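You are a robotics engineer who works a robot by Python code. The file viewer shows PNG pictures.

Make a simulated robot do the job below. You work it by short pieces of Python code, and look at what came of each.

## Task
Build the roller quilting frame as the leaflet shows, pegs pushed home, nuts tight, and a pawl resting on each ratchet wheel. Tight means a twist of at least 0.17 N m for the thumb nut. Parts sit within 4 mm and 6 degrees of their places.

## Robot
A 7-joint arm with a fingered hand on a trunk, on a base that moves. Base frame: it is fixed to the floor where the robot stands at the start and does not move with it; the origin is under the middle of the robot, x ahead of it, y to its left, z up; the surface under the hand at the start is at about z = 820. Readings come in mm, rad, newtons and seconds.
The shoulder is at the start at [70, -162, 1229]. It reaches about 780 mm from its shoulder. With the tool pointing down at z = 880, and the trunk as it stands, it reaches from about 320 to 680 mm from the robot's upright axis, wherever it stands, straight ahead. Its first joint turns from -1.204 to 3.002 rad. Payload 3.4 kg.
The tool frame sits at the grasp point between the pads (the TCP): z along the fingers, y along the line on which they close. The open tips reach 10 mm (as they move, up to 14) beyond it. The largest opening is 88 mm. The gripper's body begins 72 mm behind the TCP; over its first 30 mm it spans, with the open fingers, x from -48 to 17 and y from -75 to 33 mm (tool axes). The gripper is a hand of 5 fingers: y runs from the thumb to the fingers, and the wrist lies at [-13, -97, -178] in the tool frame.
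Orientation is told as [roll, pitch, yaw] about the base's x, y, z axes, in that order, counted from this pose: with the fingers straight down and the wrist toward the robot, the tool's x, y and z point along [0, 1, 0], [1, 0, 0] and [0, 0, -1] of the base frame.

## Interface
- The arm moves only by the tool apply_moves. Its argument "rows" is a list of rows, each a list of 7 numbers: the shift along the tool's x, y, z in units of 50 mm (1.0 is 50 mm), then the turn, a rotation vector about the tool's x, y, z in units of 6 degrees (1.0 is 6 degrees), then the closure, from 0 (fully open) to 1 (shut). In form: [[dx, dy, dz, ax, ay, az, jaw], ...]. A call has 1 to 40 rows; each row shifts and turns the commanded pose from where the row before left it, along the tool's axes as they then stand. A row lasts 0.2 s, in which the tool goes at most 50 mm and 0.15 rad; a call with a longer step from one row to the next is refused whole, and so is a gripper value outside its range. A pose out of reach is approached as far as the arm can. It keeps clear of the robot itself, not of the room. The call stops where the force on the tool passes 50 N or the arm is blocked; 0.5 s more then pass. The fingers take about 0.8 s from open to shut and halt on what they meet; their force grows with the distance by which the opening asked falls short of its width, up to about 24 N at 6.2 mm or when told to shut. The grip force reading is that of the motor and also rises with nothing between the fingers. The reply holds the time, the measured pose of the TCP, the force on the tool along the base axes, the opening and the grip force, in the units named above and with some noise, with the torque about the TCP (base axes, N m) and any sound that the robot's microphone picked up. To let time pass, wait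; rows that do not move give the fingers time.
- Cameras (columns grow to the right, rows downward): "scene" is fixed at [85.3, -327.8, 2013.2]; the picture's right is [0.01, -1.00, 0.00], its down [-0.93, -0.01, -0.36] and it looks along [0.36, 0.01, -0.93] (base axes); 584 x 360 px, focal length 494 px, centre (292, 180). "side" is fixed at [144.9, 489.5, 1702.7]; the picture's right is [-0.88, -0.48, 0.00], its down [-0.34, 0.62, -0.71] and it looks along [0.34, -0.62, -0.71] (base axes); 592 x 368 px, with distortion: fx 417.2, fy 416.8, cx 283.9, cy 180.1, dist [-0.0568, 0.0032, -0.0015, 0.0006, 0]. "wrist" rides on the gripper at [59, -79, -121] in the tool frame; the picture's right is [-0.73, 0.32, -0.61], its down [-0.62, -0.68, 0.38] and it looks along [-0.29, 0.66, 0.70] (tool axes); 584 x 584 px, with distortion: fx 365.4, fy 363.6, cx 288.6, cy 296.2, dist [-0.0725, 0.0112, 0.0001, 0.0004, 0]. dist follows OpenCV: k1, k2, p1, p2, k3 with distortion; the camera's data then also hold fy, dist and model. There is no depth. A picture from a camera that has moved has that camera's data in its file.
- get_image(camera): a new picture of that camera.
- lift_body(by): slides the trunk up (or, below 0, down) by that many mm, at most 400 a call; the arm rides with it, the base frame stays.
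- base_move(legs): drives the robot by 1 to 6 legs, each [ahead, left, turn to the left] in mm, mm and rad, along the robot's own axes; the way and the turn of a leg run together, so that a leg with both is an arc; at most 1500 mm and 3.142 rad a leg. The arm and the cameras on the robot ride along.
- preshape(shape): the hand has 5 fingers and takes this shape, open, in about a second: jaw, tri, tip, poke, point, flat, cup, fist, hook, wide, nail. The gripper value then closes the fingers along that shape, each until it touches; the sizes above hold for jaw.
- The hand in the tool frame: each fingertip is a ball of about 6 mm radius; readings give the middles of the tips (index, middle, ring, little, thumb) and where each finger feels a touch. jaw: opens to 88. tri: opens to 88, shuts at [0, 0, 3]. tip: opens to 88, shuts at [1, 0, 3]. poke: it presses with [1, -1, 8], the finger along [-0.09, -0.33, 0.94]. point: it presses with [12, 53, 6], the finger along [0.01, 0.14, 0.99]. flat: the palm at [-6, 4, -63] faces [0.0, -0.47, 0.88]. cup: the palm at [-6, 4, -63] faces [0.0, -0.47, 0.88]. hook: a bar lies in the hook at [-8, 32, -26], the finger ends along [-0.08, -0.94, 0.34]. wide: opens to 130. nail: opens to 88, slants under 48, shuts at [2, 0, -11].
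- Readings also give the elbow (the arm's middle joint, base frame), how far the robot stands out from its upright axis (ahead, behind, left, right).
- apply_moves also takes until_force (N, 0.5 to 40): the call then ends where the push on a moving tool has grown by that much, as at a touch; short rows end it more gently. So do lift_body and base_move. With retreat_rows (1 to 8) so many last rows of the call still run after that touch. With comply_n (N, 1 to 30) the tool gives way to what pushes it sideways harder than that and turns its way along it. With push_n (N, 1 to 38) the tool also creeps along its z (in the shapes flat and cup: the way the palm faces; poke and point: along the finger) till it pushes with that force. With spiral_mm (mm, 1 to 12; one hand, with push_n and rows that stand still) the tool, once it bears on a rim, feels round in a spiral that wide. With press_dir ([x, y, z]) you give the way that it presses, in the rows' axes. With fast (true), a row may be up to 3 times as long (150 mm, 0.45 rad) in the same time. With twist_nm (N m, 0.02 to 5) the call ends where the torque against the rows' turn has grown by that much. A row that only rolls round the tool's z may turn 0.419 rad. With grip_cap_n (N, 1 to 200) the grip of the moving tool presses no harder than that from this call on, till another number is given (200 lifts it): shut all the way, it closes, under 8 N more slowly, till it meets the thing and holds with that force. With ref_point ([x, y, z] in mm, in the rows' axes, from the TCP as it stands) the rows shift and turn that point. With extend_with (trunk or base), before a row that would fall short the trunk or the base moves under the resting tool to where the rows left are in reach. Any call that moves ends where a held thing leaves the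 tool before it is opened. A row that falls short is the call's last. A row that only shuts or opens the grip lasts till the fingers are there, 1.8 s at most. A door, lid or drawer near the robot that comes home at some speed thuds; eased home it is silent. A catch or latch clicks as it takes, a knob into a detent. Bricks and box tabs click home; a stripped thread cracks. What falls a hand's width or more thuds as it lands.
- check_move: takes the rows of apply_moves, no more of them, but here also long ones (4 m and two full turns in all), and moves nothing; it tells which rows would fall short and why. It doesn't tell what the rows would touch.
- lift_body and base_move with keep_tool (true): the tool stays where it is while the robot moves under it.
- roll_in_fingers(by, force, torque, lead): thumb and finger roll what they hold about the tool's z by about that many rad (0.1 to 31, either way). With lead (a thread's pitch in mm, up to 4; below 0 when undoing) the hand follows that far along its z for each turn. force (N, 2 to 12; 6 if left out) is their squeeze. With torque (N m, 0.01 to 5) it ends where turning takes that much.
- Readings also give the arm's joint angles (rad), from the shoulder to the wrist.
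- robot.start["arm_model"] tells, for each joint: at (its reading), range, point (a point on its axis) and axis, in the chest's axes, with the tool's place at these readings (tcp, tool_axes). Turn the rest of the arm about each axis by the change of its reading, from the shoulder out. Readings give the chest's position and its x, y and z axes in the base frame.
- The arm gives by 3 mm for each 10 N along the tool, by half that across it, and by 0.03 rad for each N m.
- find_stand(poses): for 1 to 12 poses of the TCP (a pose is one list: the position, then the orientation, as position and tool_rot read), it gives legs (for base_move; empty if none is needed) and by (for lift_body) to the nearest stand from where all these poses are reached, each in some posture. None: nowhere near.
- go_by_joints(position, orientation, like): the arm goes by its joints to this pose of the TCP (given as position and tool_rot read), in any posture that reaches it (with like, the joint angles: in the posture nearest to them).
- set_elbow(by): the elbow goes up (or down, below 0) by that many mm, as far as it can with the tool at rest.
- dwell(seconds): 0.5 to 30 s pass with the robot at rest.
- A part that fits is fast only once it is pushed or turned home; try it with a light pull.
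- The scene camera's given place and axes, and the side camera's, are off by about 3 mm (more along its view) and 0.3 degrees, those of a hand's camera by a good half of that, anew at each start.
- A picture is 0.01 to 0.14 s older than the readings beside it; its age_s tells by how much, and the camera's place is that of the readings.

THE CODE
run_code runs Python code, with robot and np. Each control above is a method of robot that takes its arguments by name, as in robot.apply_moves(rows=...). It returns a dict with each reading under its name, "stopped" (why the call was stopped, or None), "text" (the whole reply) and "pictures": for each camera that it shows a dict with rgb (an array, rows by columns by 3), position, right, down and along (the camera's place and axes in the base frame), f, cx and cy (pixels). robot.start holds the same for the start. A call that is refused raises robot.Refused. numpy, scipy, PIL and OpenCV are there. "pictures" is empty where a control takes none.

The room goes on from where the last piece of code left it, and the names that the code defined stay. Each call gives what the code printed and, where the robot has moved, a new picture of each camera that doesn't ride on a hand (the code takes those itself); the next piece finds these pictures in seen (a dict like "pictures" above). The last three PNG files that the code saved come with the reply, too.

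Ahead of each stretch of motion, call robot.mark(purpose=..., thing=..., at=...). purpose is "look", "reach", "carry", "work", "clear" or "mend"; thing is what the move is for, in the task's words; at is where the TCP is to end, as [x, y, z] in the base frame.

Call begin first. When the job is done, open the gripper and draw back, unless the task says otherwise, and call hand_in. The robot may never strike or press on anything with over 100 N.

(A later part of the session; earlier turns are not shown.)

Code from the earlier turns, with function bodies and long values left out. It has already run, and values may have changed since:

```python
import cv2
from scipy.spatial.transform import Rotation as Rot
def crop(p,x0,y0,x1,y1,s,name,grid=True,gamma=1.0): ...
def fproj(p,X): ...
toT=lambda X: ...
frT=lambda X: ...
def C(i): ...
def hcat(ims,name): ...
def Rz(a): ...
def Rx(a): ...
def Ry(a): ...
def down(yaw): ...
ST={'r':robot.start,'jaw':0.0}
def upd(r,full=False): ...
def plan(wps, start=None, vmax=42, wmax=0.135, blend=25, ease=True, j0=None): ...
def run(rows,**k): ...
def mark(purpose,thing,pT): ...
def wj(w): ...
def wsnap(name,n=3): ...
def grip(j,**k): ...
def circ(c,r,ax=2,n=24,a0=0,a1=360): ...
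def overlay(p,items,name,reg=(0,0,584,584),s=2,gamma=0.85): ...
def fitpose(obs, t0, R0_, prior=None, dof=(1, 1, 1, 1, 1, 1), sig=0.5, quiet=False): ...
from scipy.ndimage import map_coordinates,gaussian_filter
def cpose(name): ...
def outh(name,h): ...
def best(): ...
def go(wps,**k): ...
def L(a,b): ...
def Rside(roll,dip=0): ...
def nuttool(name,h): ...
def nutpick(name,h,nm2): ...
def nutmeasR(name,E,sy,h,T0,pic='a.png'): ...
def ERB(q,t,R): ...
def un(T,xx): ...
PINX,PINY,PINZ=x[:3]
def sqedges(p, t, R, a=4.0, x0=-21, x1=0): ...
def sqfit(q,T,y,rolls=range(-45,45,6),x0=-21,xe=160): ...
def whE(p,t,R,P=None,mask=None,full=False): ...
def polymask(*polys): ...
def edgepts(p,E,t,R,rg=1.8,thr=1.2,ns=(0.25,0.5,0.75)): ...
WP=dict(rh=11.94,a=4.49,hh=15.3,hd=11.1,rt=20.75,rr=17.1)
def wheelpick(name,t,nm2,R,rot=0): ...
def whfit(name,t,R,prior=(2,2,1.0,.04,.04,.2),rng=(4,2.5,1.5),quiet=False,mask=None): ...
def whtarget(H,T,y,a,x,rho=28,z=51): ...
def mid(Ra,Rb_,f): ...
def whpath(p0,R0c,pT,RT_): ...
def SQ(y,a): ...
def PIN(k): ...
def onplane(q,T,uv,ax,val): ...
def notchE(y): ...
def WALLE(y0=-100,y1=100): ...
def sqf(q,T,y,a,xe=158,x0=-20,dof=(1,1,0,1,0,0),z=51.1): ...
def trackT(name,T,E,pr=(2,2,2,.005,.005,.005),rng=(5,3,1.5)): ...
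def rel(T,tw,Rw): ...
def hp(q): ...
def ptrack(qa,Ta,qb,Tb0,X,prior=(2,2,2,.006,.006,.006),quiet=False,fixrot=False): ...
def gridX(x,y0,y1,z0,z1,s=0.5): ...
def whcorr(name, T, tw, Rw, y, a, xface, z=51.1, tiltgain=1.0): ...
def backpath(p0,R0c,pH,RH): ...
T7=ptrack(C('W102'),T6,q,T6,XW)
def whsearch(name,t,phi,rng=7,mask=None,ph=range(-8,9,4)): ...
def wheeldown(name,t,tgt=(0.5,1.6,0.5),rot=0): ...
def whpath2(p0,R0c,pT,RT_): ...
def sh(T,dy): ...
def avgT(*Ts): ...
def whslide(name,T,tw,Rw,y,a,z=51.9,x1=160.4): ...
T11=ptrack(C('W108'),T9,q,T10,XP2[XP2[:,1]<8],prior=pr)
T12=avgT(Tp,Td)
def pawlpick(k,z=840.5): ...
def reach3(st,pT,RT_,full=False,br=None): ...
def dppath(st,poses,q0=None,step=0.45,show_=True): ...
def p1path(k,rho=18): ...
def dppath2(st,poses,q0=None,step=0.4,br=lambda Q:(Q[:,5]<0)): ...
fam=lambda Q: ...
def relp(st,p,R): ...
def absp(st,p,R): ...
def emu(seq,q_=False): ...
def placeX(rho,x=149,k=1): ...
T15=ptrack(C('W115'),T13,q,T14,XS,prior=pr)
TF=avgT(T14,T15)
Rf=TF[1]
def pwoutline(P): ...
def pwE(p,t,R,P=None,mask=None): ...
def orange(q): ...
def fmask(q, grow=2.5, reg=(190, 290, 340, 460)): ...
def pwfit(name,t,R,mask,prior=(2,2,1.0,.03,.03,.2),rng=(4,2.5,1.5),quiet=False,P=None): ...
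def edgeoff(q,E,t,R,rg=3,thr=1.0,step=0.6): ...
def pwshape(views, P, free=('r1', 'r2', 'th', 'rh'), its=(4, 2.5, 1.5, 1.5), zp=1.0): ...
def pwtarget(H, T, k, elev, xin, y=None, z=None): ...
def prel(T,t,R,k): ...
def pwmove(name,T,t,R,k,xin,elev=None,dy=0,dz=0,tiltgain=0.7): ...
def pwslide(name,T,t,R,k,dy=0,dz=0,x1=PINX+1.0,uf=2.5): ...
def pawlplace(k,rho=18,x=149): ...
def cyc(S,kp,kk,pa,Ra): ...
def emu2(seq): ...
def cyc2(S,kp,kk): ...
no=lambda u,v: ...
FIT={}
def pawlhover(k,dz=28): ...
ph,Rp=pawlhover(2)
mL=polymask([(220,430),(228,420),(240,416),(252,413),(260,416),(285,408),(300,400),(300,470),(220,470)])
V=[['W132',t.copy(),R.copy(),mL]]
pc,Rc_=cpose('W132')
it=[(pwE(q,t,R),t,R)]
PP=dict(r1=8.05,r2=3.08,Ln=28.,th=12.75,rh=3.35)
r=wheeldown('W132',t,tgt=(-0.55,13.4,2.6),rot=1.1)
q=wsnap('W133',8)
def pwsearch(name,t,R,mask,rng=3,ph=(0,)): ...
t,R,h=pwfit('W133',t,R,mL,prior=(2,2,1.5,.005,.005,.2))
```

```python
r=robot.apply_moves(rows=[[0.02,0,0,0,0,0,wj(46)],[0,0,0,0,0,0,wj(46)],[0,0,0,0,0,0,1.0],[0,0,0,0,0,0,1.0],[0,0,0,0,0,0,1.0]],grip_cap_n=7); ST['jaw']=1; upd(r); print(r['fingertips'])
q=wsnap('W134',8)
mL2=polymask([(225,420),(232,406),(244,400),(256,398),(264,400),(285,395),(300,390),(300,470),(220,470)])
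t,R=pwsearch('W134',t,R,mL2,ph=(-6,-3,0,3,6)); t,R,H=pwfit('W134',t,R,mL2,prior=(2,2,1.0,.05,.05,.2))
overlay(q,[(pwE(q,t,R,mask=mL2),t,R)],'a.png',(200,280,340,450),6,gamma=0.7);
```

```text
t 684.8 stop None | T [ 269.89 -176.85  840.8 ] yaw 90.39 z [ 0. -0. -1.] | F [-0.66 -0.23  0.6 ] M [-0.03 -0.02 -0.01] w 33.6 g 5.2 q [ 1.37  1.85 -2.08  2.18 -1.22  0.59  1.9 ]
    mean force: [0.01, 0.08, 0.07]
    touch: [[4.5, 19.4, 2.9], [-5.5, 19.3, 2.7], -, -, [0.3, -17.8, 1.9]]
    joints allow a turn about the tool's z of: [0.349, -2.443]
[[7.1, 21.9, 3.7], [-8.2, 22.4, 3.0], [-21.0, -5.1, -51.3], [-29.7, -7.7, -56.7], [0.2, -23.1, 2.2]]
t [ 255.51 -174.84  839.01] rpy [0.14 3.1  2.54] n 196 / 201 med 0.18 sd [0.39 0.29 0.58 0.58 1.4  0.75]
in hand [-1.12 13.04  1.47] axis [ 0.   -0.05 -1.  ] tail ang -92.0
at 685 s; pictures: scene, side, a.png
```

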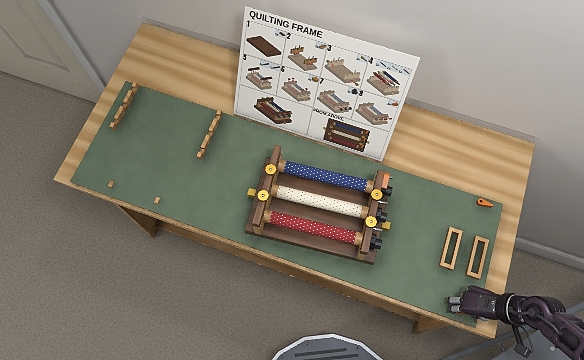

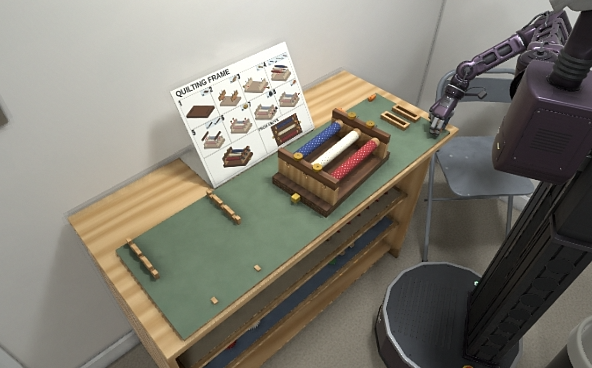

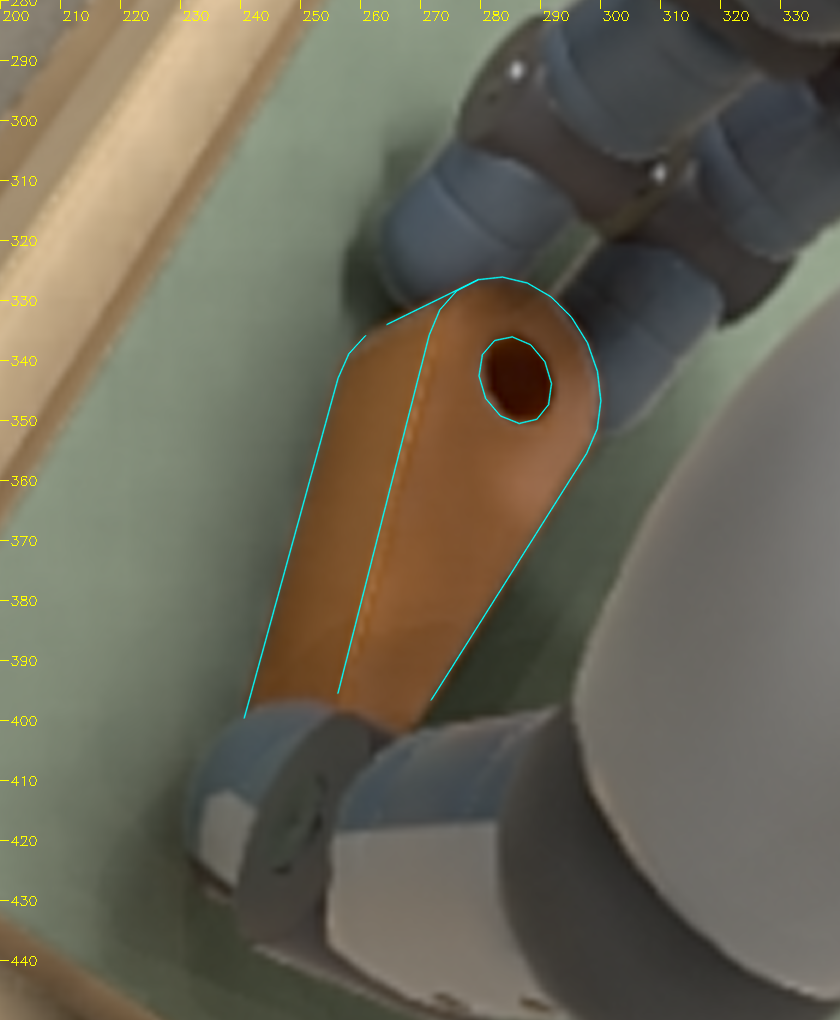

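```python
t,R=outh('W134',(np.array([-1.3,13.2,2.0]),Rz(-92)@np.diag([1.,-1,-1])))
t,R,H=pwfit('W134',t,R,mL2,prior=(1,1,0.5,.01,.01,.2),rng=(2.5,1.5))
pT,RTt=pwtarget(H,TF,-1,20,PINX+13); print(pT,Rot.from_matrix(Rside(0).T@RTt).as_rotvec(degrees=True),'wrist',pT+RTt@[-13,-97,-178])
p0,R0c=best()
def pwpath(p0,R0c,pT,RTt): return [(p0+[0,0,30],None,None),(p0+0.12*(pT-p0)+[0,0,75],mid(R0c,RTt,0.1),None),(pT+Rf@[50,0,8],mid(R0c,RTt,0.93),None),(pT+Rf@[15,0,0],RTt,None),(pT,None,None)]
rows,ps=plan(pwpath(p0,R0c,pT,RTt),start=(p0,R0c),blend=20)
rows[0:1]=[[a*0.35 for a in rows[0][:6]]+[1.0],[a*0.65 for a in rows[0][:6]]+[1.0]]
tx=robot.check_move(rows=rows+[[0,0,0.74,0,0,0,1]])['text'].split('\n')[0]; print(len(rows),tx); assert 'every row' in tx
mark('carry','pawl',pT+Rf@[-35,0,0])
r=run(rows); print(toT(r['elbow']))
q=wsnap('W135',8)
t,R=outh('W135',H)
overlay(q,[(WALLE(),*TF),(PIN(0),*TF),(PIN(-1),*TF),(pwE(q,t,R,mask=mL2),t,R,(255,0,255))],'a.png',(120,170,400,540),3.6,gamma=0.7);
```

```text
t [ 255.23 -174.79  838.92] rpy [0.19 0.5  1.07] n 197 / 200 med 0.26 sd [0.31 0.2  0.39 0.41 0.54 0.45]
in hand [-1.17 13.32  1.56] axis [ 0.   -0.01 -1.  ] tail ang -90.5
[ 53.78 -92.38 936.27] [ 0.66  0.18 21.14] wrist [ 241.15 -167.71  958.2 ]
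21 every row is in reach
t 689.6 stop None | T [ 56.23 -92.49 937.8 ] yaw 6.51 z [-0.99 -0.11  0.  ] | F [-0.19  0.25 -0.4 ] M [ 0.01 -0.02  0.04] w 29.8 g 4.8 q [ 1.21  1.34 -2.13  2.2   1.82  0.61  1.13]
    touch: [[4.9, 19.2, 4.0], [-4.8, 19.1, 3.7], -, -, [-1.3, -18.6, 2.5]]
    joints allow a turn about the tool's z of: [2.443, -1.92]
[ 441.65 -189.55 1130.  ]
at 690 s; pictures: scene, side, a.png
```

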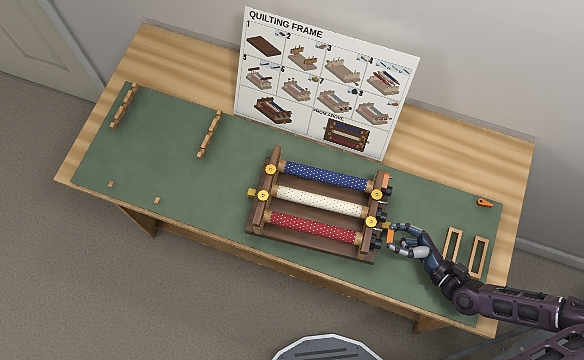

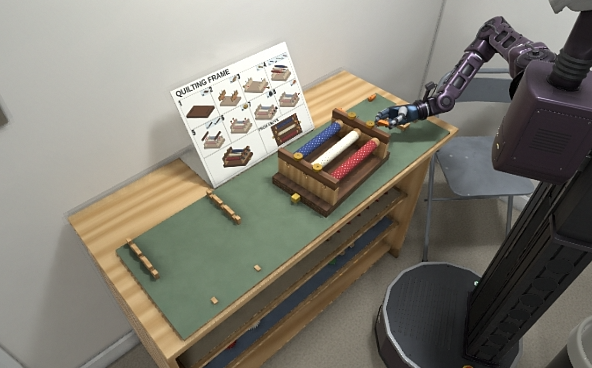

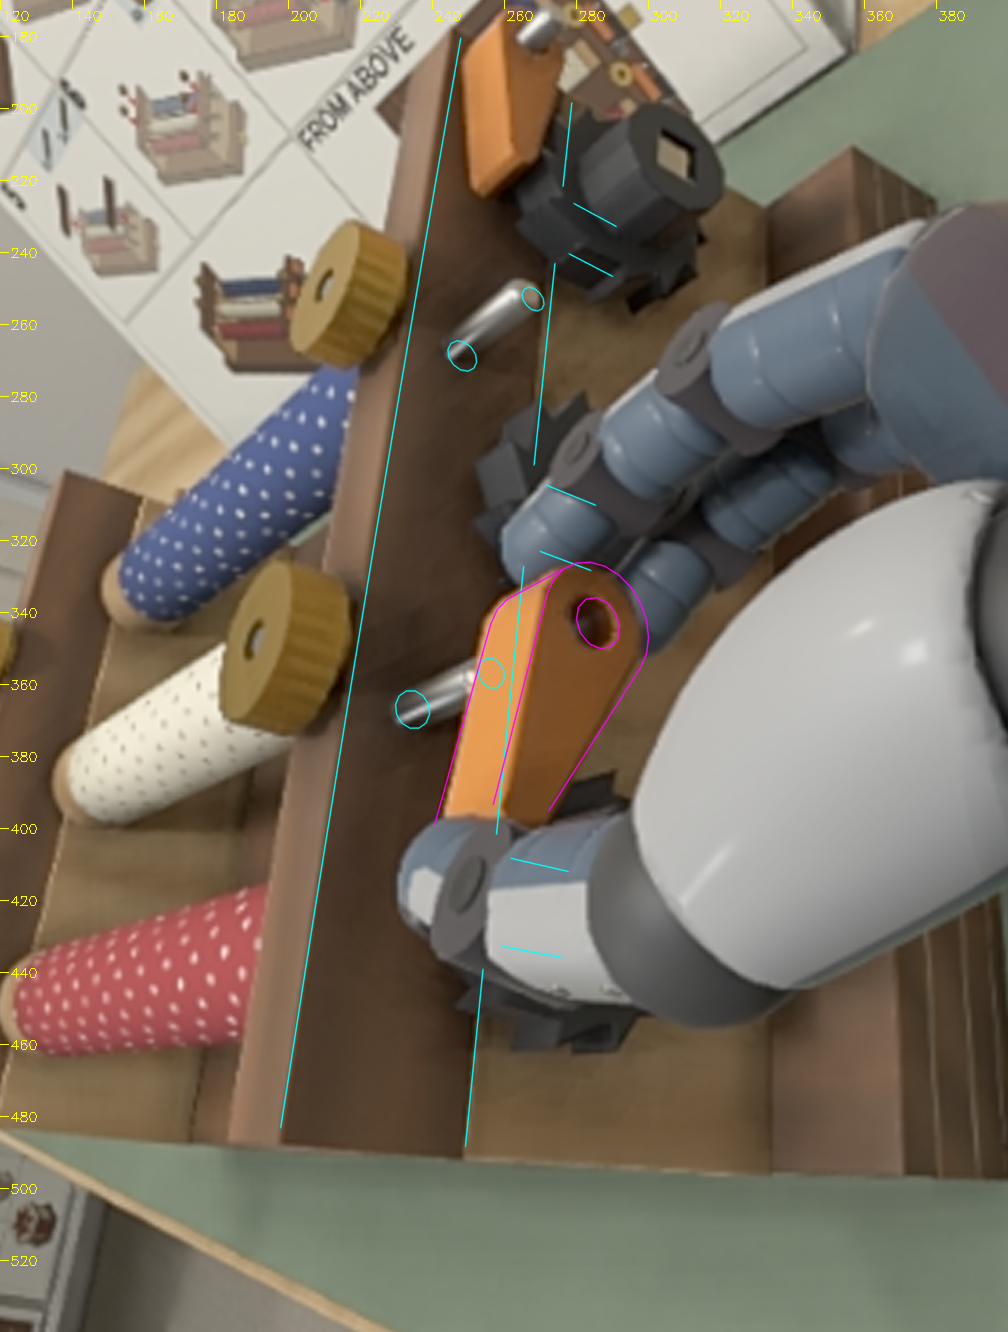

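```python
print(r['fingertips'])
t,R=pwsearch('W135',t,R,mL2,rng=1.5,ph=(-8,-6,-4,-2,0,2,4)); t,R,H=pwfit('W135',t,R,mL2,prior=(1,1,0.6,.04,.04,.2))
XR=np.vstack([gridX(133,-101,-45,85,89.5),gridX(133,-22,20,85,89.5),gridX(133,-102.5,-97.5,3,88),gridX(133,-100,-88,57,63),gridX(133,-44,-37,74,81),gridX(133,22,29,74,81),gridX(155.4,22.5,29,74,80.5,.3),gridX(133,22,40,57,63)])
Ti=fitpose([(q,(133,-100.5,88),(198,486.5)),(q,(133,-100.5,60),(249,489.5)),(q,(PINX,PINY,PINZ),(266,251))],*TF,prior=(4,4,4,.002,.002,.002))
pr2=(2,2,2,.002,.01,.002)
Tq=[ptrack(C(nm),T,q,Ti,XR,prior=pr2) for nm,T in [('W117',T15),('W114',T12)]]
for T in Tq: prel(T,t,R,-1)
T22=avgT(*Tq)
a=overlay(q,[(WALLE(),*T22),(PIN(-1),*T22),(pwE(q,t,R,mask=mL2),t,R,(255,0,255))],None,(215,315,315,435),8,gamma=0.7)
b=overlay(q,[(WALLE(),*T22),(PIN(0),*T22)],None,(215,170,315,290),8,gamma=0.7); hcat([a,b],'a.png')
```

```text
[[7.2, 21.1, 3.7], [-8.2, 22.4, 3.0], [-21.0, -3.7, -54.3], [-31.1, -4.9, -58.0], [-1.1, -22.3, 2.2]]
t [ 51.59 -81.14 932.12] rpy [-92.56 -17.91 -81.1 ] n 195 / 201 med 0.14 sd [0.34 0.25 0.43 0.55 1.22 0.77]
in hand [-0.97 13.6   2.59] axis [-0.03  0.04 -1.  ] tail ang -93.1
t [-131.65  -59.42  853.72] rot [-0.28 -0.17  5.85] res [-0.9 -1.3  0.1  0.5  1.   0.2]
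shift [-0.45 -0.81 -0.06] rot [-0.11 -0.56 -0.05] corr 0.94 n 5060
shift [ 0.19 -0.99  0.35] rot [-0.12 -0.58 -0.  ] corr 0.94 n 5060
inner face hole [168.11   0.03   0.83] tilt y,z [ 2.33 -3.12] elev 17.4
inner face hole [167.48   0.19   0.42] tilt y,z [ 2.29 -3.14] elev 17.4
at 690 s; pictures: a.png
```

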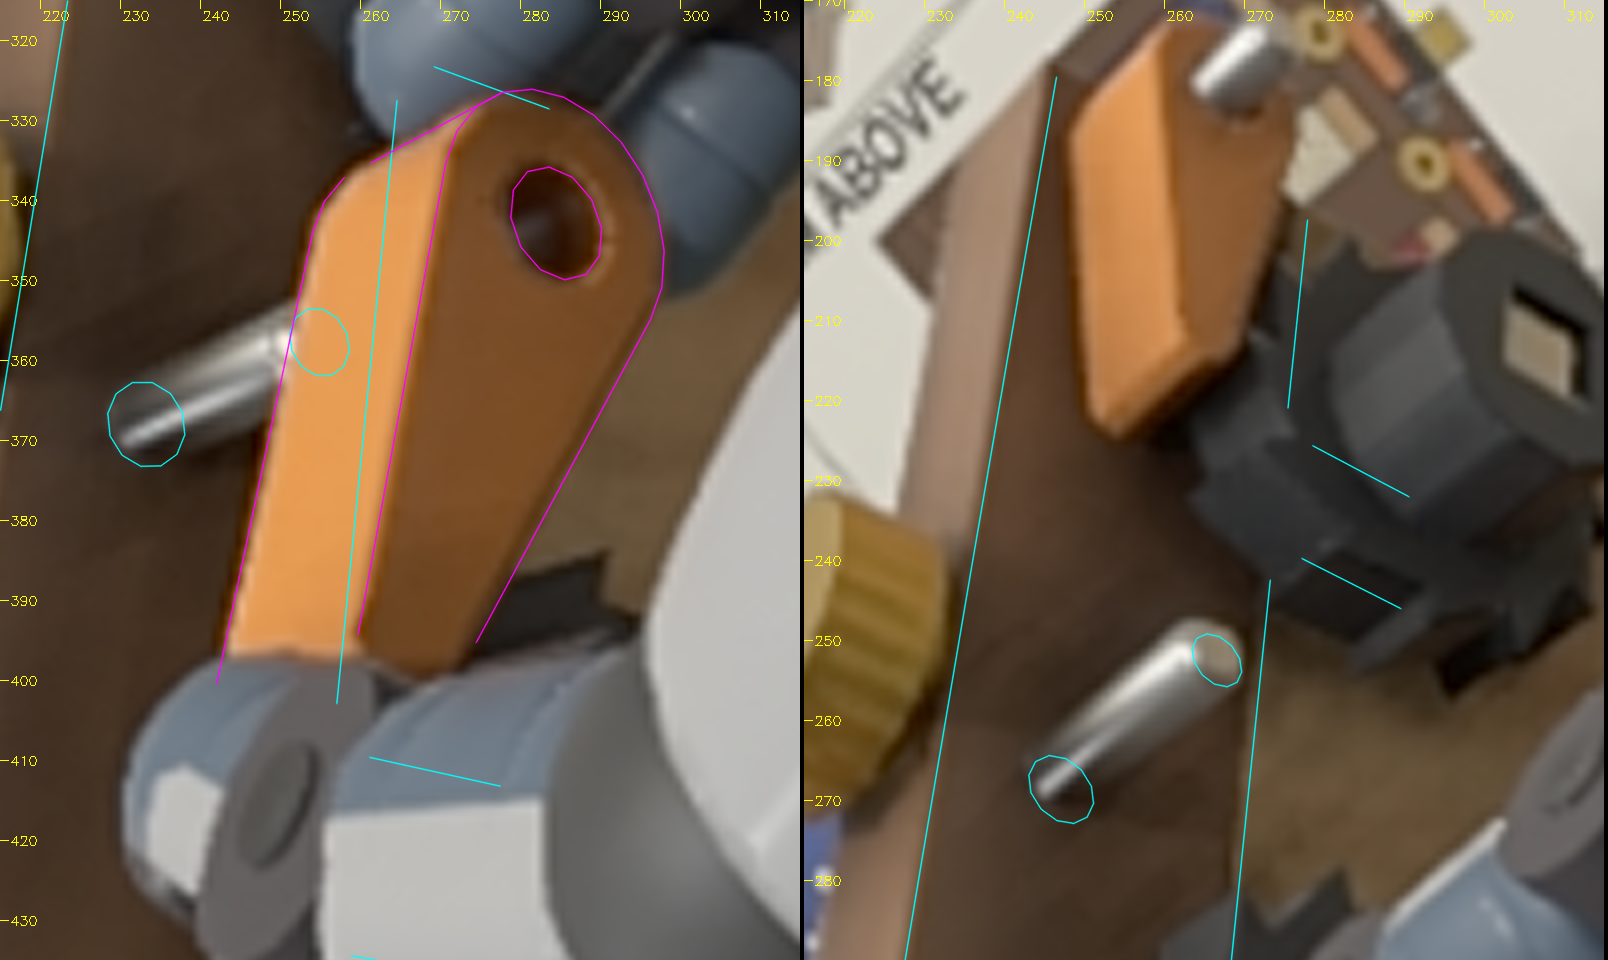

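```python
def pinE(q,T,k,x0=135,x1=153):
    c=T[1].T@(toT(q['position'])-T[0]); P=np.array([PINY+66.15*k,PINZ]); d=c[1:]-P; d/=np.linalg.norm(d); n=np.array([-d[1],d[0]])*3.0
    return np.vstack([L((x0,*(P+n)),(x1,*(P+n))),L((x0,*(P-n)),(x1,*(P-n)))]),n/3
def pinoff(name,T,k,x0=138,x1=150):
    q=C(name); E,n=pinE(q,T,k,x0,x1); out=[]
    img=np.log(q['rgbf']+5); s=np.arange(-6,6.01,0.1); X=np.array([[ [x,PINY+66.15*k+a*n[0],PINZ+a*n[1]] for a in s] for x in np.arange(x0,x1,1.)])
    u,v=fproj(q,frT(X@T[1].T+T[0])); pf=np.stack([map_coordinates(img[...,c],[v,u],order=1).mean(0) for c in range(3)],1)
    w=pf[:,2]-pf[:,0]; w=(w-np.median(np.r_[w[:12],w[-12:]])); w=np.clip(w/np.percentile(w,65),0,1)
    print('pin',k,'normal',n.round(2),'offset %.2f'%((w*s).sum()/w.sum()),'width %.1f'%(w.sum()*0.1)); return n*(w*s).sum()/w.sum()
o_=pinoff('W135',T22,-1); pinoff('W135',T22,0); pinoff('W117',T15,-1); pinoff('W110',T11,-1); pinoff('W110',T11,0); pinoff('W103',T7,0);pinoff('W103',T7,1,138,146)
st,p1,R1=pwmove('W135',T22,t,R,-1,PINX+2.5,dy=0.4,dz=0.1,tiltgain=0.65)
rows,_=plan([(p1,R1,None)],start=st,vmax=3.5,wmax=0.02)
r=run(rows,until_force=2.5)
q=wsnap('W136',8)
t,R,H=pwfit('W136',*outh('W136',H),mL2,prior=(1,1,0.6,.03,.03,.2))
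Tq=[ptrack(C(nm),T,q,T22,XR,prior=pr2) for nm,T in [('W135',T22),('W117',T15),('W114',T12)]]
for T in Tq: prel(T,t,R,-1)
T23=avgT(*Tq); pinoff('W136',T23,-1,135,141)
overlay(q,[(WALLE(),*T23),(PIN(-1),*T23),(pwE(q,t,R,mask=mL2),t,R,(255,0,255))],'a.png',(215,315,315,435),8,gamma=0.7);
```

```text
pin -1 normal [-0.8  -0.59] offset -0.89 width 6.8
pin 0 normal [-0.55 -0.83] offset -1.15 width 6.3
pin -1 normal [-0.66 -0.75] offset -0.48 width 6.3
pin -1 normal [-0.99 -0.11] offset 0.05 width 6.5
pin 0 normal [-0.66 -0.75] offset -0.78 width 6.3
pin 0 normal [-0.99 -0.17] offset 0.15 width 6.4
pin 1 normal [-0.62 -0.78] offset -1.07 width 5.9
t 691.5 stop None | T [ 44.85 -92.93 935.8 ] yaw 4.39 z [-1.   -0.09 -0.03] | F [ 0.92 -0.21  0.2 ] M [ 0.04 -0.02  0.02] w 30.6 g 4.8 q [ 1.22  1.31 -2.13  2.23  1.98  0.65  0.97]
    touch: [[3.8, 19.6, 3.4], [-5.2, 18.6, 3.0], -, -, [-1.0, -18.5, 3.4]]
    joints allow a turn about the tool's z of: [0.698, -2.094]
t [ 39.85 -81.62 930.61] rpy [-91.62 -19.48 -82.93] n 185 / 201 med 0.15 sd [0.38 0.25 0.45 0.53 1.16 0.76]
in hand [-1.73 13.71  3.02] axis [-0.04  0.04 -1.  ] tail ang -91.3
shift [-1.2   0.27 -1.03] rot [-0.13  0.1  -0.04] corr 0.96 n 5060
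shift [-1.58  0.4  -1.3 ] rot [-0.07  0.04 -0.15] corr 0.94 n 5060
shift [-0.96  0.2  -0.86] rot [-0.13  0.05 -0.05] corr 0.94 n 5060
inner face hole [157.21   0.91   0.16] tilt y,z [ 0.76 -2.13] elev 18.9
inner face hole [157.57   0.83   0.4 ] tilt y,z [ 0.87 -2.19] elev 18.9
inner face hole [156.97   0.98  -0.02] tilt y,z [ 0.77 -2.18] elev 18.9
pin -1 normal [-0.8 -0.6] offset -1.50 width 6.2
at 692 s; pictures: scene, side, a.png
```

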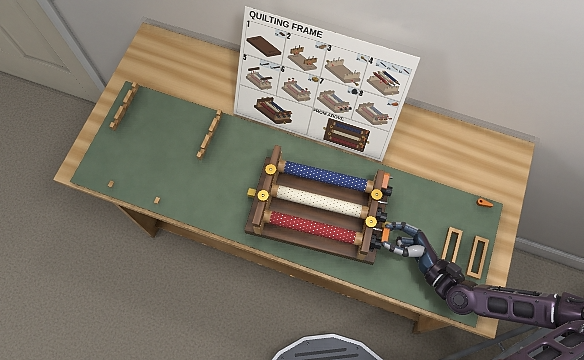

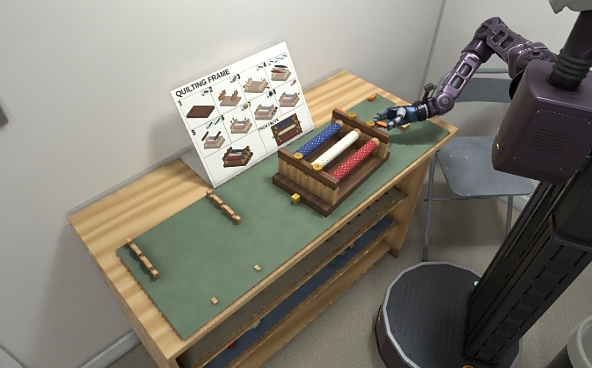

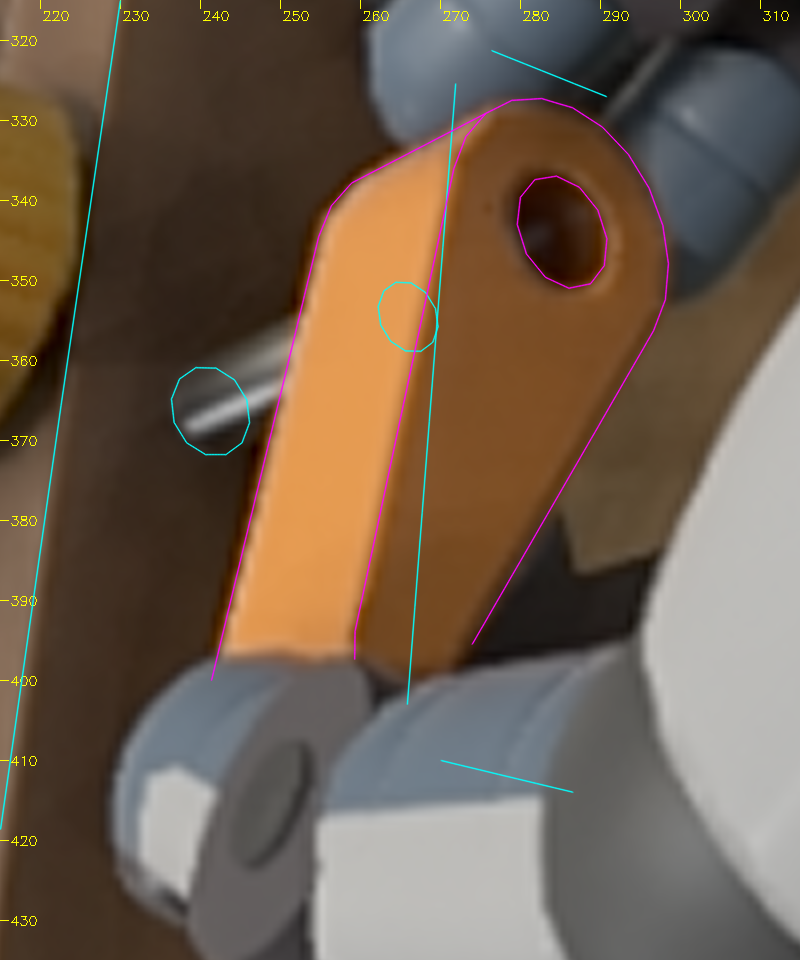

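```python
r=pwslide('W136',T23,t,R,-1,dy=0.6,dz=0.2,x1=PINX+0.8,uf=2.0)
q=wsnap('W137',8)
t,R,H=pwfit('W137',*outh('W137',H),mL2,prior=(1,1,0.6,.03,.03,.2))
pr3=(3,3,3,.001,.03,.001)
T24=ptrack(C('W136'),T23,q,T23,XR[(XR[:,1]<-45)|(XR[:,1]>-36)],prior=pr3); prel(T24,t,R,-1)
overlay(q,[(WALLE(),*T24),(PIN(-1),*T24),(pwE(q,t,R,mask=mL2),t,R,(255,0,255))],'a.png',(200,280,350,480),5.5,gamma=0.7);
```

```text
t 695.1 stop None | T [ 19.87 -96.27 935.9 ] yaw 3.25 z [-1.   -0.08 -0.05] | F [ 1.11  0.17 -0.3 ] M [-0.01  0.01  0.01] w 30.6 g 4.6 q [ 1.23  1.23 -2.13  2.26  2.16  0.7   0.81]
    touch: [[4.4, 19.1, 3.2], [-4.3, 18.1, 2.5], -, -, [-1.9, -17.9, 3.2]]
    joints allow a turn about the tool's z of: [0.698, -2.269]
t [ 17.04 -83.19 930.12] rpy [-92.25 -16.9  -85.06] n 188 / 201 med 0.12 sd [0.33 0.27 0.42 0.54 1.14 0.81]
in hand [-1.95 13.85  3.04] axis [-0.08  0.03 -1.  ] tail ang -94.0
shift [1.16 1.35 0.83] rot [ 0.07 -0.72 -0.03] corr 0.86 n 4864
inner face hole [133.35   0.77  -0.7 ] tilt y,z [-1.39 -3.54] elev 16.3
at 696 s; pictures: scene, side, a.png
```

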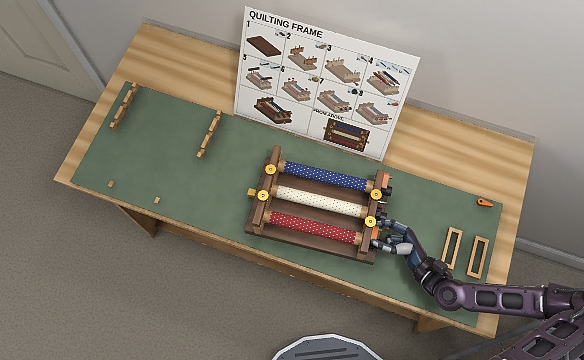

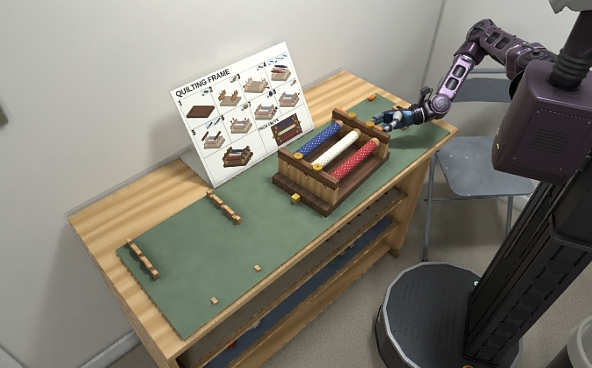

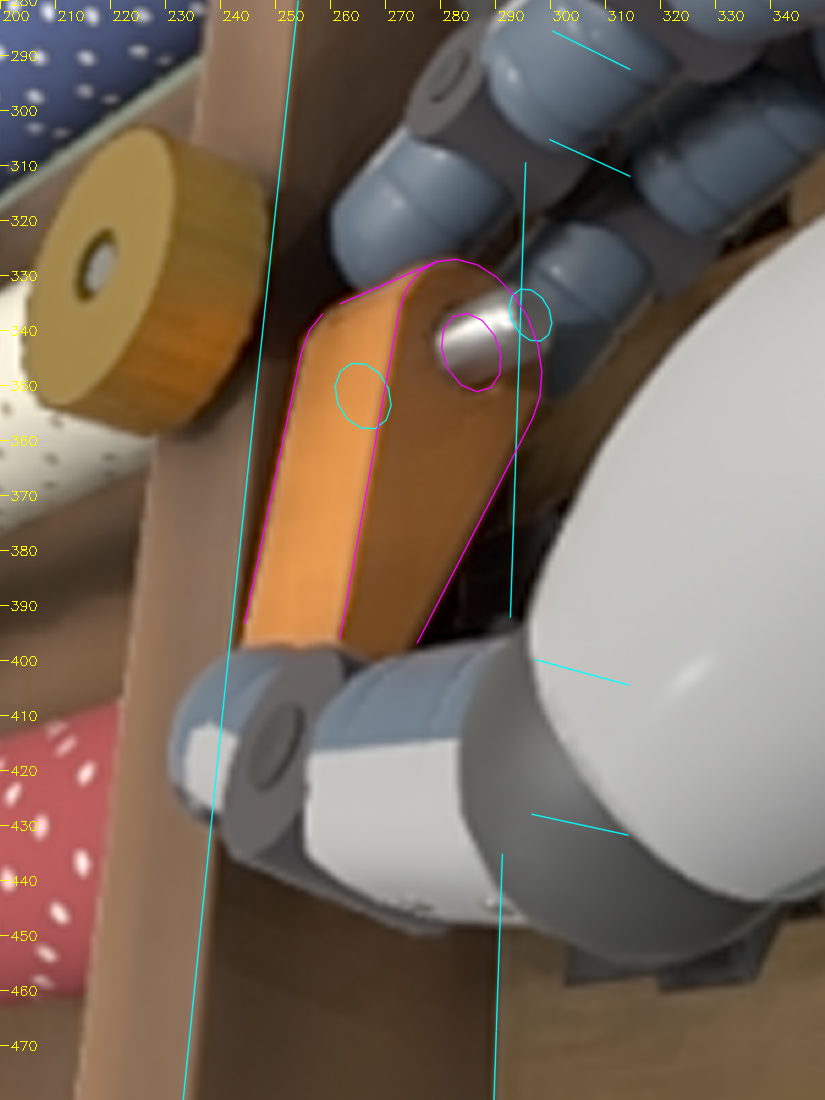

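```python
p0,R0c=best()
mark('clear','pawl',p0+Rf@[38,0,4])
r=grip(wj(46))
r=go([(p0+Rf@[38,0,4],R0c,wj(48))],vmax=14,until_force=4)
q=wsnap('W138',8)
crop(q,150,130,400,520,3.6,'a.png',gamma=0.7);
```

```text
t 700.0 stop None | T [ 19.43 -96.53 935.8 ] yaw 3.25 z [-1.   -0.08 -0.05] | F [-0.06 -0.13 -0.3 ] M [-0.01 -0.01  0.  ] w 46.4 g 0.1 q [ 1.23  1.23 -2.13  2.26  2.16  0.71  0.81]
    mean force: [-0.37, -0.55, -0.22]
    touch: [-, [-7.3, 46.2, -9.2], -, -, -]
    joints allow a turn about the tool's z of: [0.698, -2.269]
t 702.5 stop None | T [ 58.28 -92.63 940.4 ] yaw 3.25 z [-1.   -0.08 -0.05] | F [-0.17  0.79 -0.5 ] M [-0.03 -0.02  0.  ] w 47.5 g 0.0 q [ 1.22  1.37 -2.11  2.25  1.99  0.6   0.95]
    joints allow a turn about the tool's z of: [0.698, -2.094]
at 702 s; pictures: scene, side, a.png
```

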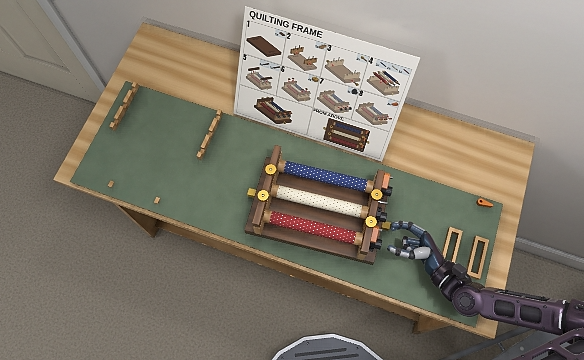

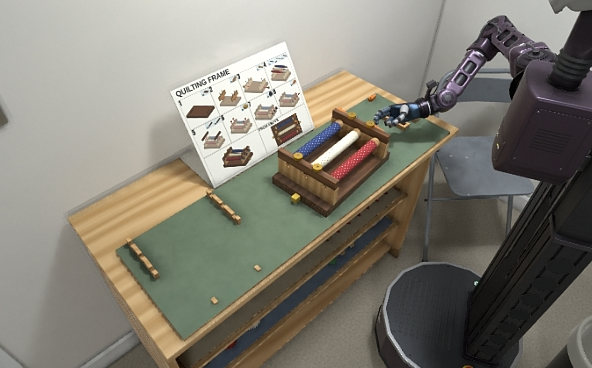

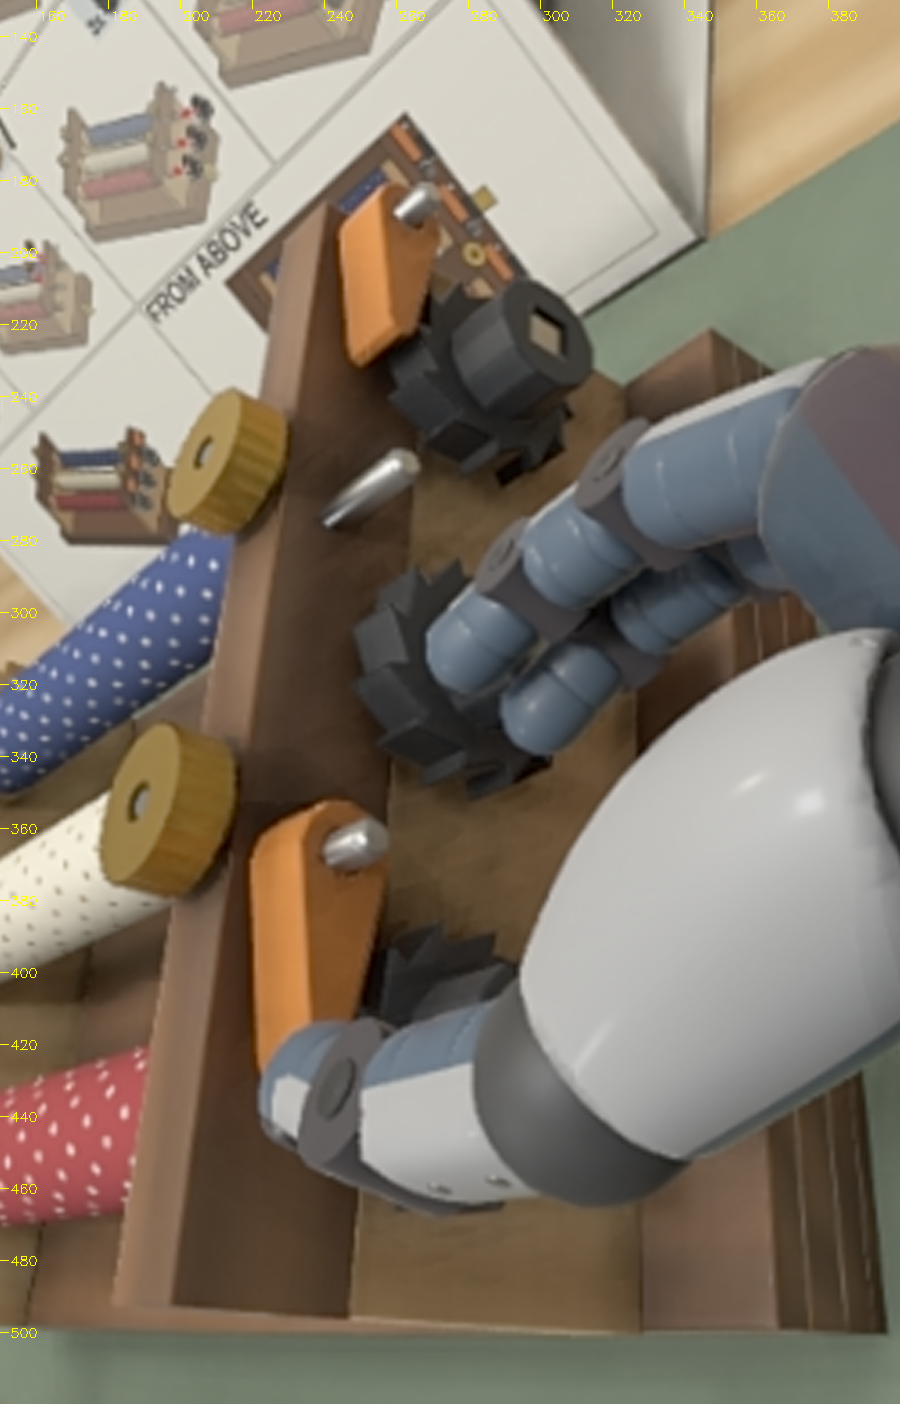

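```python
q=C('W138')
XR2=XR[(XR[:,1]<-45)|(XR[:,1]>-22)]; XR2=XR2[~((XR2[:,1]>-80)&(XR2[:,1]<-60))]
T25=ptrack(C('W135'),T22,q,T22,XR2,prior=pr2)
mH=polymask([(268,315),(275,298),(288,280),(320,250),(360,230),(420,230),(420,470),(320,467),(270,468),(235,455),(221,438),(226,420),(240,412),(258,413),(285,410),(294,398),(300,370),(320,340),(305,340),(292,335),(288,322),(280,323)])
def wheelpose(T,k,a,x=160.2): return T[0]+T[1]@[x,0.3+66.15*k,51.6],T[1]@Rx(a)@Ry(90)
def wheelscan(name,T,k,mask,xs=np.arange(158,166,.5),As=np.arange(0,90,2.)):
    q=C(name); img=np.sqrt(gaussian_filter(q['rgbf'],(0.7,0.7,0))+4)*16; gy,gx=np.gradient(img,axis=(0,1)); G_=np.sqrt(np.sqrt((gx**2+gy**2).sum(2))); b=None
    for a in As:
        t,R=wheelpose(T,k,a); E=whE(q,t,R,mask=mask); X=np.concatenate([e[0]+np.linspace(0.1,.9,4)[:,None]*(e[1]-e[0]) for e in E])@R.T
        for x in xs:
            t,_=wheelpose(T,k,a,x); u,v=fproj(q,frT(X+t)); s=map_coordinates(G_,[v,u],order=1).mean()
            if b is None or s>b[0]: b=(s,x,a)
    print('wheel',k,'disc face x %.1f'%(b[1]-26.4),'roll',b[2],'score %.2f'%b[0]); t,R=wheelpose(T,k,b[2],b[1]); return (whE(q,t,R,mask=mask),t,R)
def pawlpose(T,k,e,xin):
    e=np.radians(e); xt=np.array([0,-np.cos(e),np.sin(e)]); zt=np.array([1.,0,0]); return T[0]+T[1]@[xin+PP['th'],PINY+66.15*k+0.4,PINZ-0.2],T[1]@np.c_[xt,np.cross(zt,xt),zt]
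def pawlscan(name,T,k,mask):
    q=C(name); img=np.sqrt(gaussian_filter(q['rgbf'],(0.7,0.7,0))+4)*16; gy,gx=np.gradient(img,axis=(0,1)); G_=np.sqrt(np.sqrt((gx**2+gy**2).sum(2))); b=None
    for e in np.arange(-20,20,.5):
        t,R=pawlpose(T,k,e,134); E=pwE(q,t,R,mask=mask); X=np.concatenate([e_[0]+np.linspace(0.1,.9,3)[:,None]*(e_[1]-e_[0]) for e_ in E])@R.T
        for x in np.arange(131,141,.25):
            t,_=pawlpose(T,k,e,x); u,v=fproj(q,frT(X+t)); s=map_coordinates(G_,[v,u],order=1).mean()
            if b is None or s>b[0]: b=(s,x,e)
    print('pawl',k,'inner x %.1f'%b[1],'elev',b[2],'score %.2f'%b[0]); t,R=pawlpose(T,k,b[2],b[1]); return (pwE(q,t,R,mask=mask),t,R,(255,0,255))
it=[wheelscan('W138',T25,1,mH),wheelscan('W138',T25,0,mH),pawlscan('W138',T25,1,mH),pawlscan('W138',T25,-1,mH)]
overlay(q,it,'a.png',(190,165,340,440),5,gamma=0.7);
```

```text
shift [-0.68  1.95 -2.5 ] rot [-0.04 -0.15 -0.14] corr 0.96 n 4504
wheel 1 disc face x 135.6 roll 88.0 score 3.88
wheel 0 disc face x 135.1 roll 18.0 score 3.53
pawl 1 inner x 135.5 elev 1.5 score 5.17
pawl -1 inner x 134.8 elev -0.5 score 5.57
at 702 s; pictures: a.png
```

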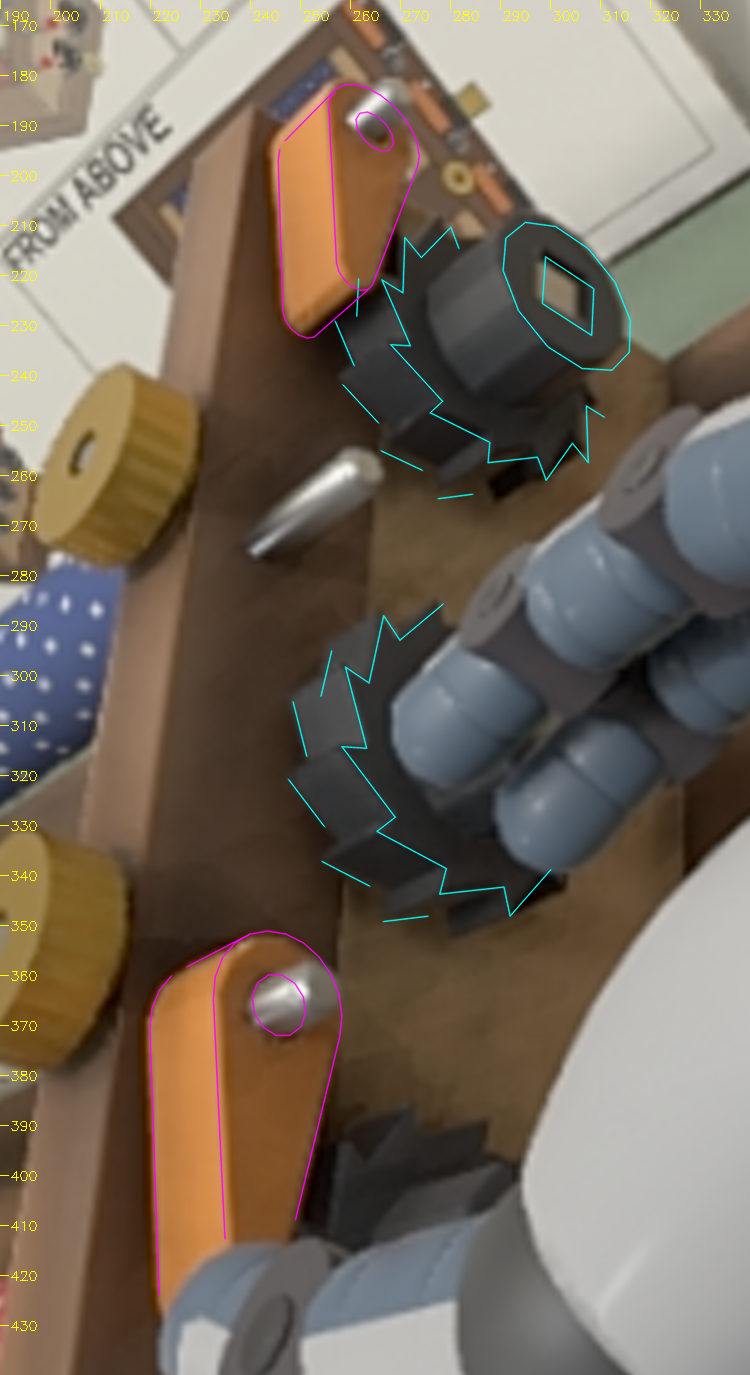

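```python
def restangle(a,zc=51.7):
    Rw=Rx(a)@Ry(90); pts=[]
    for k in range(12):
        A=np.array([WP['rt']*np.cos(np.radians(30*k)),WP['rt']*np.sin(np.radians(30*k)),0]); B=np.array([WP['rr']*np.cos(np.radians(30*k+30)),WP['rr']*np.sin(np.radians(30*k+30)),0])
        pts+=list(A+np.linspace(0,1,20)[:,None]*(B-A))
    P=(np.array(pts)@Rw.T)[:,1:]+[0.3,zc]; piv=np.array([PINY+0.4,PINZ-0.35]); O_=pwoutline(PP).astype(np.float32)
    for e in np.arange(10,-30,-.25):
        xt=np.array([-np.cos(np.radians(e)),np.sin(np.radians(e))]); Q=np.c_[(P-piv)@xt,(P-piv)@[xt[1],-xt[0]]]
        if any(cv2.pointPolygonTest(O_,(float(x),float(y)),False)>=0 for x,y in Q[Q[:,1]**2<80]): return e
print([(a,restangle(a)) for a in range(0,30,3)])
TF=T25; Rf=TF[1]
ph,Rp=pawlhover(3); p0,R0c=best()
wp=[(p0+Rf@[25,10,10],mid(R0c,Rp,0.05),None),(ph+[-35,-25,85],mid(R0c,Rp,0.8),None),(ph+[0,0,25],Rp,wj(51)),(ph,None,None)]
rows,ps=plan(wp,start=(p0,R0c))
tx=robot.check_move(rows=rows+[[0,0,0.58,0,0,0,0.4]])['text'].split('\n')[0]; print(len(rows),tx); assert 'every row' in tx
mark('reach','pawl',ph-[0,0,28])
r=run(rows)
q=wsnap('W139',8)
t,R=pwsearch('W139',*FIT[3],mL,rng=5,ph=(-2,0,2)); t,R,h=pwfit('W139',t,R,mL,prior=(2,2,1.5,.005,.005,.2))
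overlay(q,[(pwE(q,t,R),t,R)],'a.png',(190,280,340,450),6,gamma=0.7);
```

```text
[(0, np.float64(-2.25)), (3, np.float64(-2.5)), (6, np.float64(-3.0)), (9, np.float64(-3.25)), (12, np.float64(-2.5)), (15, np.float64(-2.0)), (18, np.float64(-1.75)), (21, np.float64(-1.5)), (24, np.float64(-1.75)), (27, np.float64(-1.75))]
19 every row is in reach
t 706.7 stop None | T [259.77 101.09 867.  ] yaw 88.62 z [-0. -0. -1.] | F [0.28 0.41 0.2 ] M [-0.   -0.02  0.01] w 48.9 g 0.1 q [ 1.47  1.09 -2.03  0.9  -0.52  1.09  1.45]
    joints allow a turn about the tool's z of: [0.698, -0.175]
t [247.17 102.02 837.63] rpy [ 0.22 -0.06 -0.72] n 229 / 230 med 0.08 sd [0.35 0.25 0.62 0.26 0.28 0.33]
in hand [-2.05 12.17 29.64] axis [ 0.01  0.   -1.  ] tail ang -90.6
at 707 s; pictures: scene, side, a.png
```

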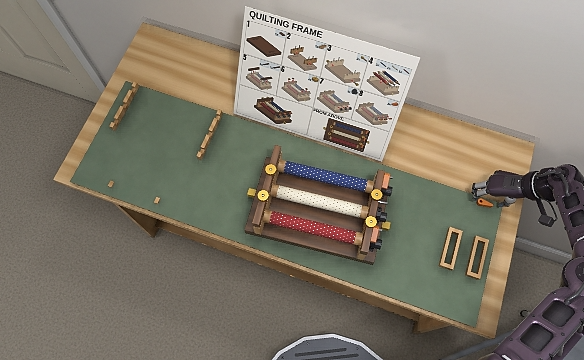

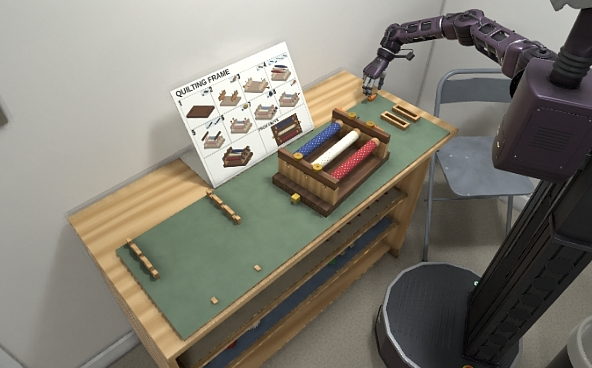

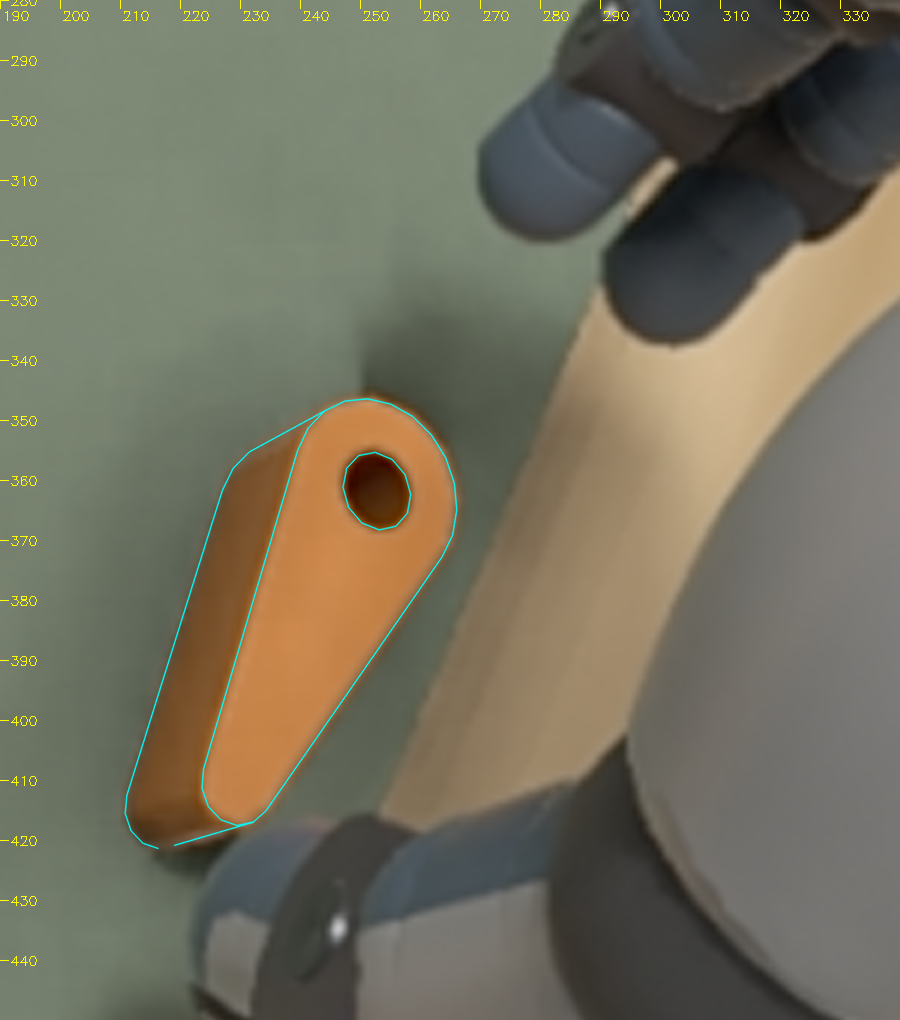

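```python
r=wheeldown('W139',t,tgt=(-0.3,13.4,2.4),rot=1.0)
q=wsnap('W140',8)
t,R=pwsearch('W140',t,R,mL); t,R,h=pwfit('W140',t,R,mL,prior=(2,2,1.5,.005,.005,.2)); print(r['fingertips'])
overlay(q,[(pwE(q,t,R),t,R)],'a.png',(200,280,340,450),6,gamma=0.7);
```

```text
every row is in reach
t 709.0 stop None | T [260.68 102.14 842.4 ] yaw 89.53 z [-0.01 -0.01 -1.  ] | F [-0.02 -0.85 -0.6 ] M [ 0.04  0.01 -0.02] w 48.9 g 0.2 q [ 1.37  1.03 -1.99  0.78 -0.46  1.12  1.37]
    joints allow a turn about the tool's z of: [0.698, -0.175]
t [247.39 101.39 838.88] rpy [ 0.38 -0.03 -0.4 ] n 232 / 243 med 0.09 sd [0.32 0.22 0.48 0.25 0.27 0.29]
in hand [-0.28 12.47  3.26] axis [ 0.01  0.01 -1.  ] tail ang -90.0
[[6.4, 31.6, 3.0], [-7.9, 31.1, 2.5], [-21.2, -6.5, -46.3], [-30.9, -6.7, -52.0], [0.5, -32.0, 1.6]]
at 709 s; pictures: scene, side, a.png
```

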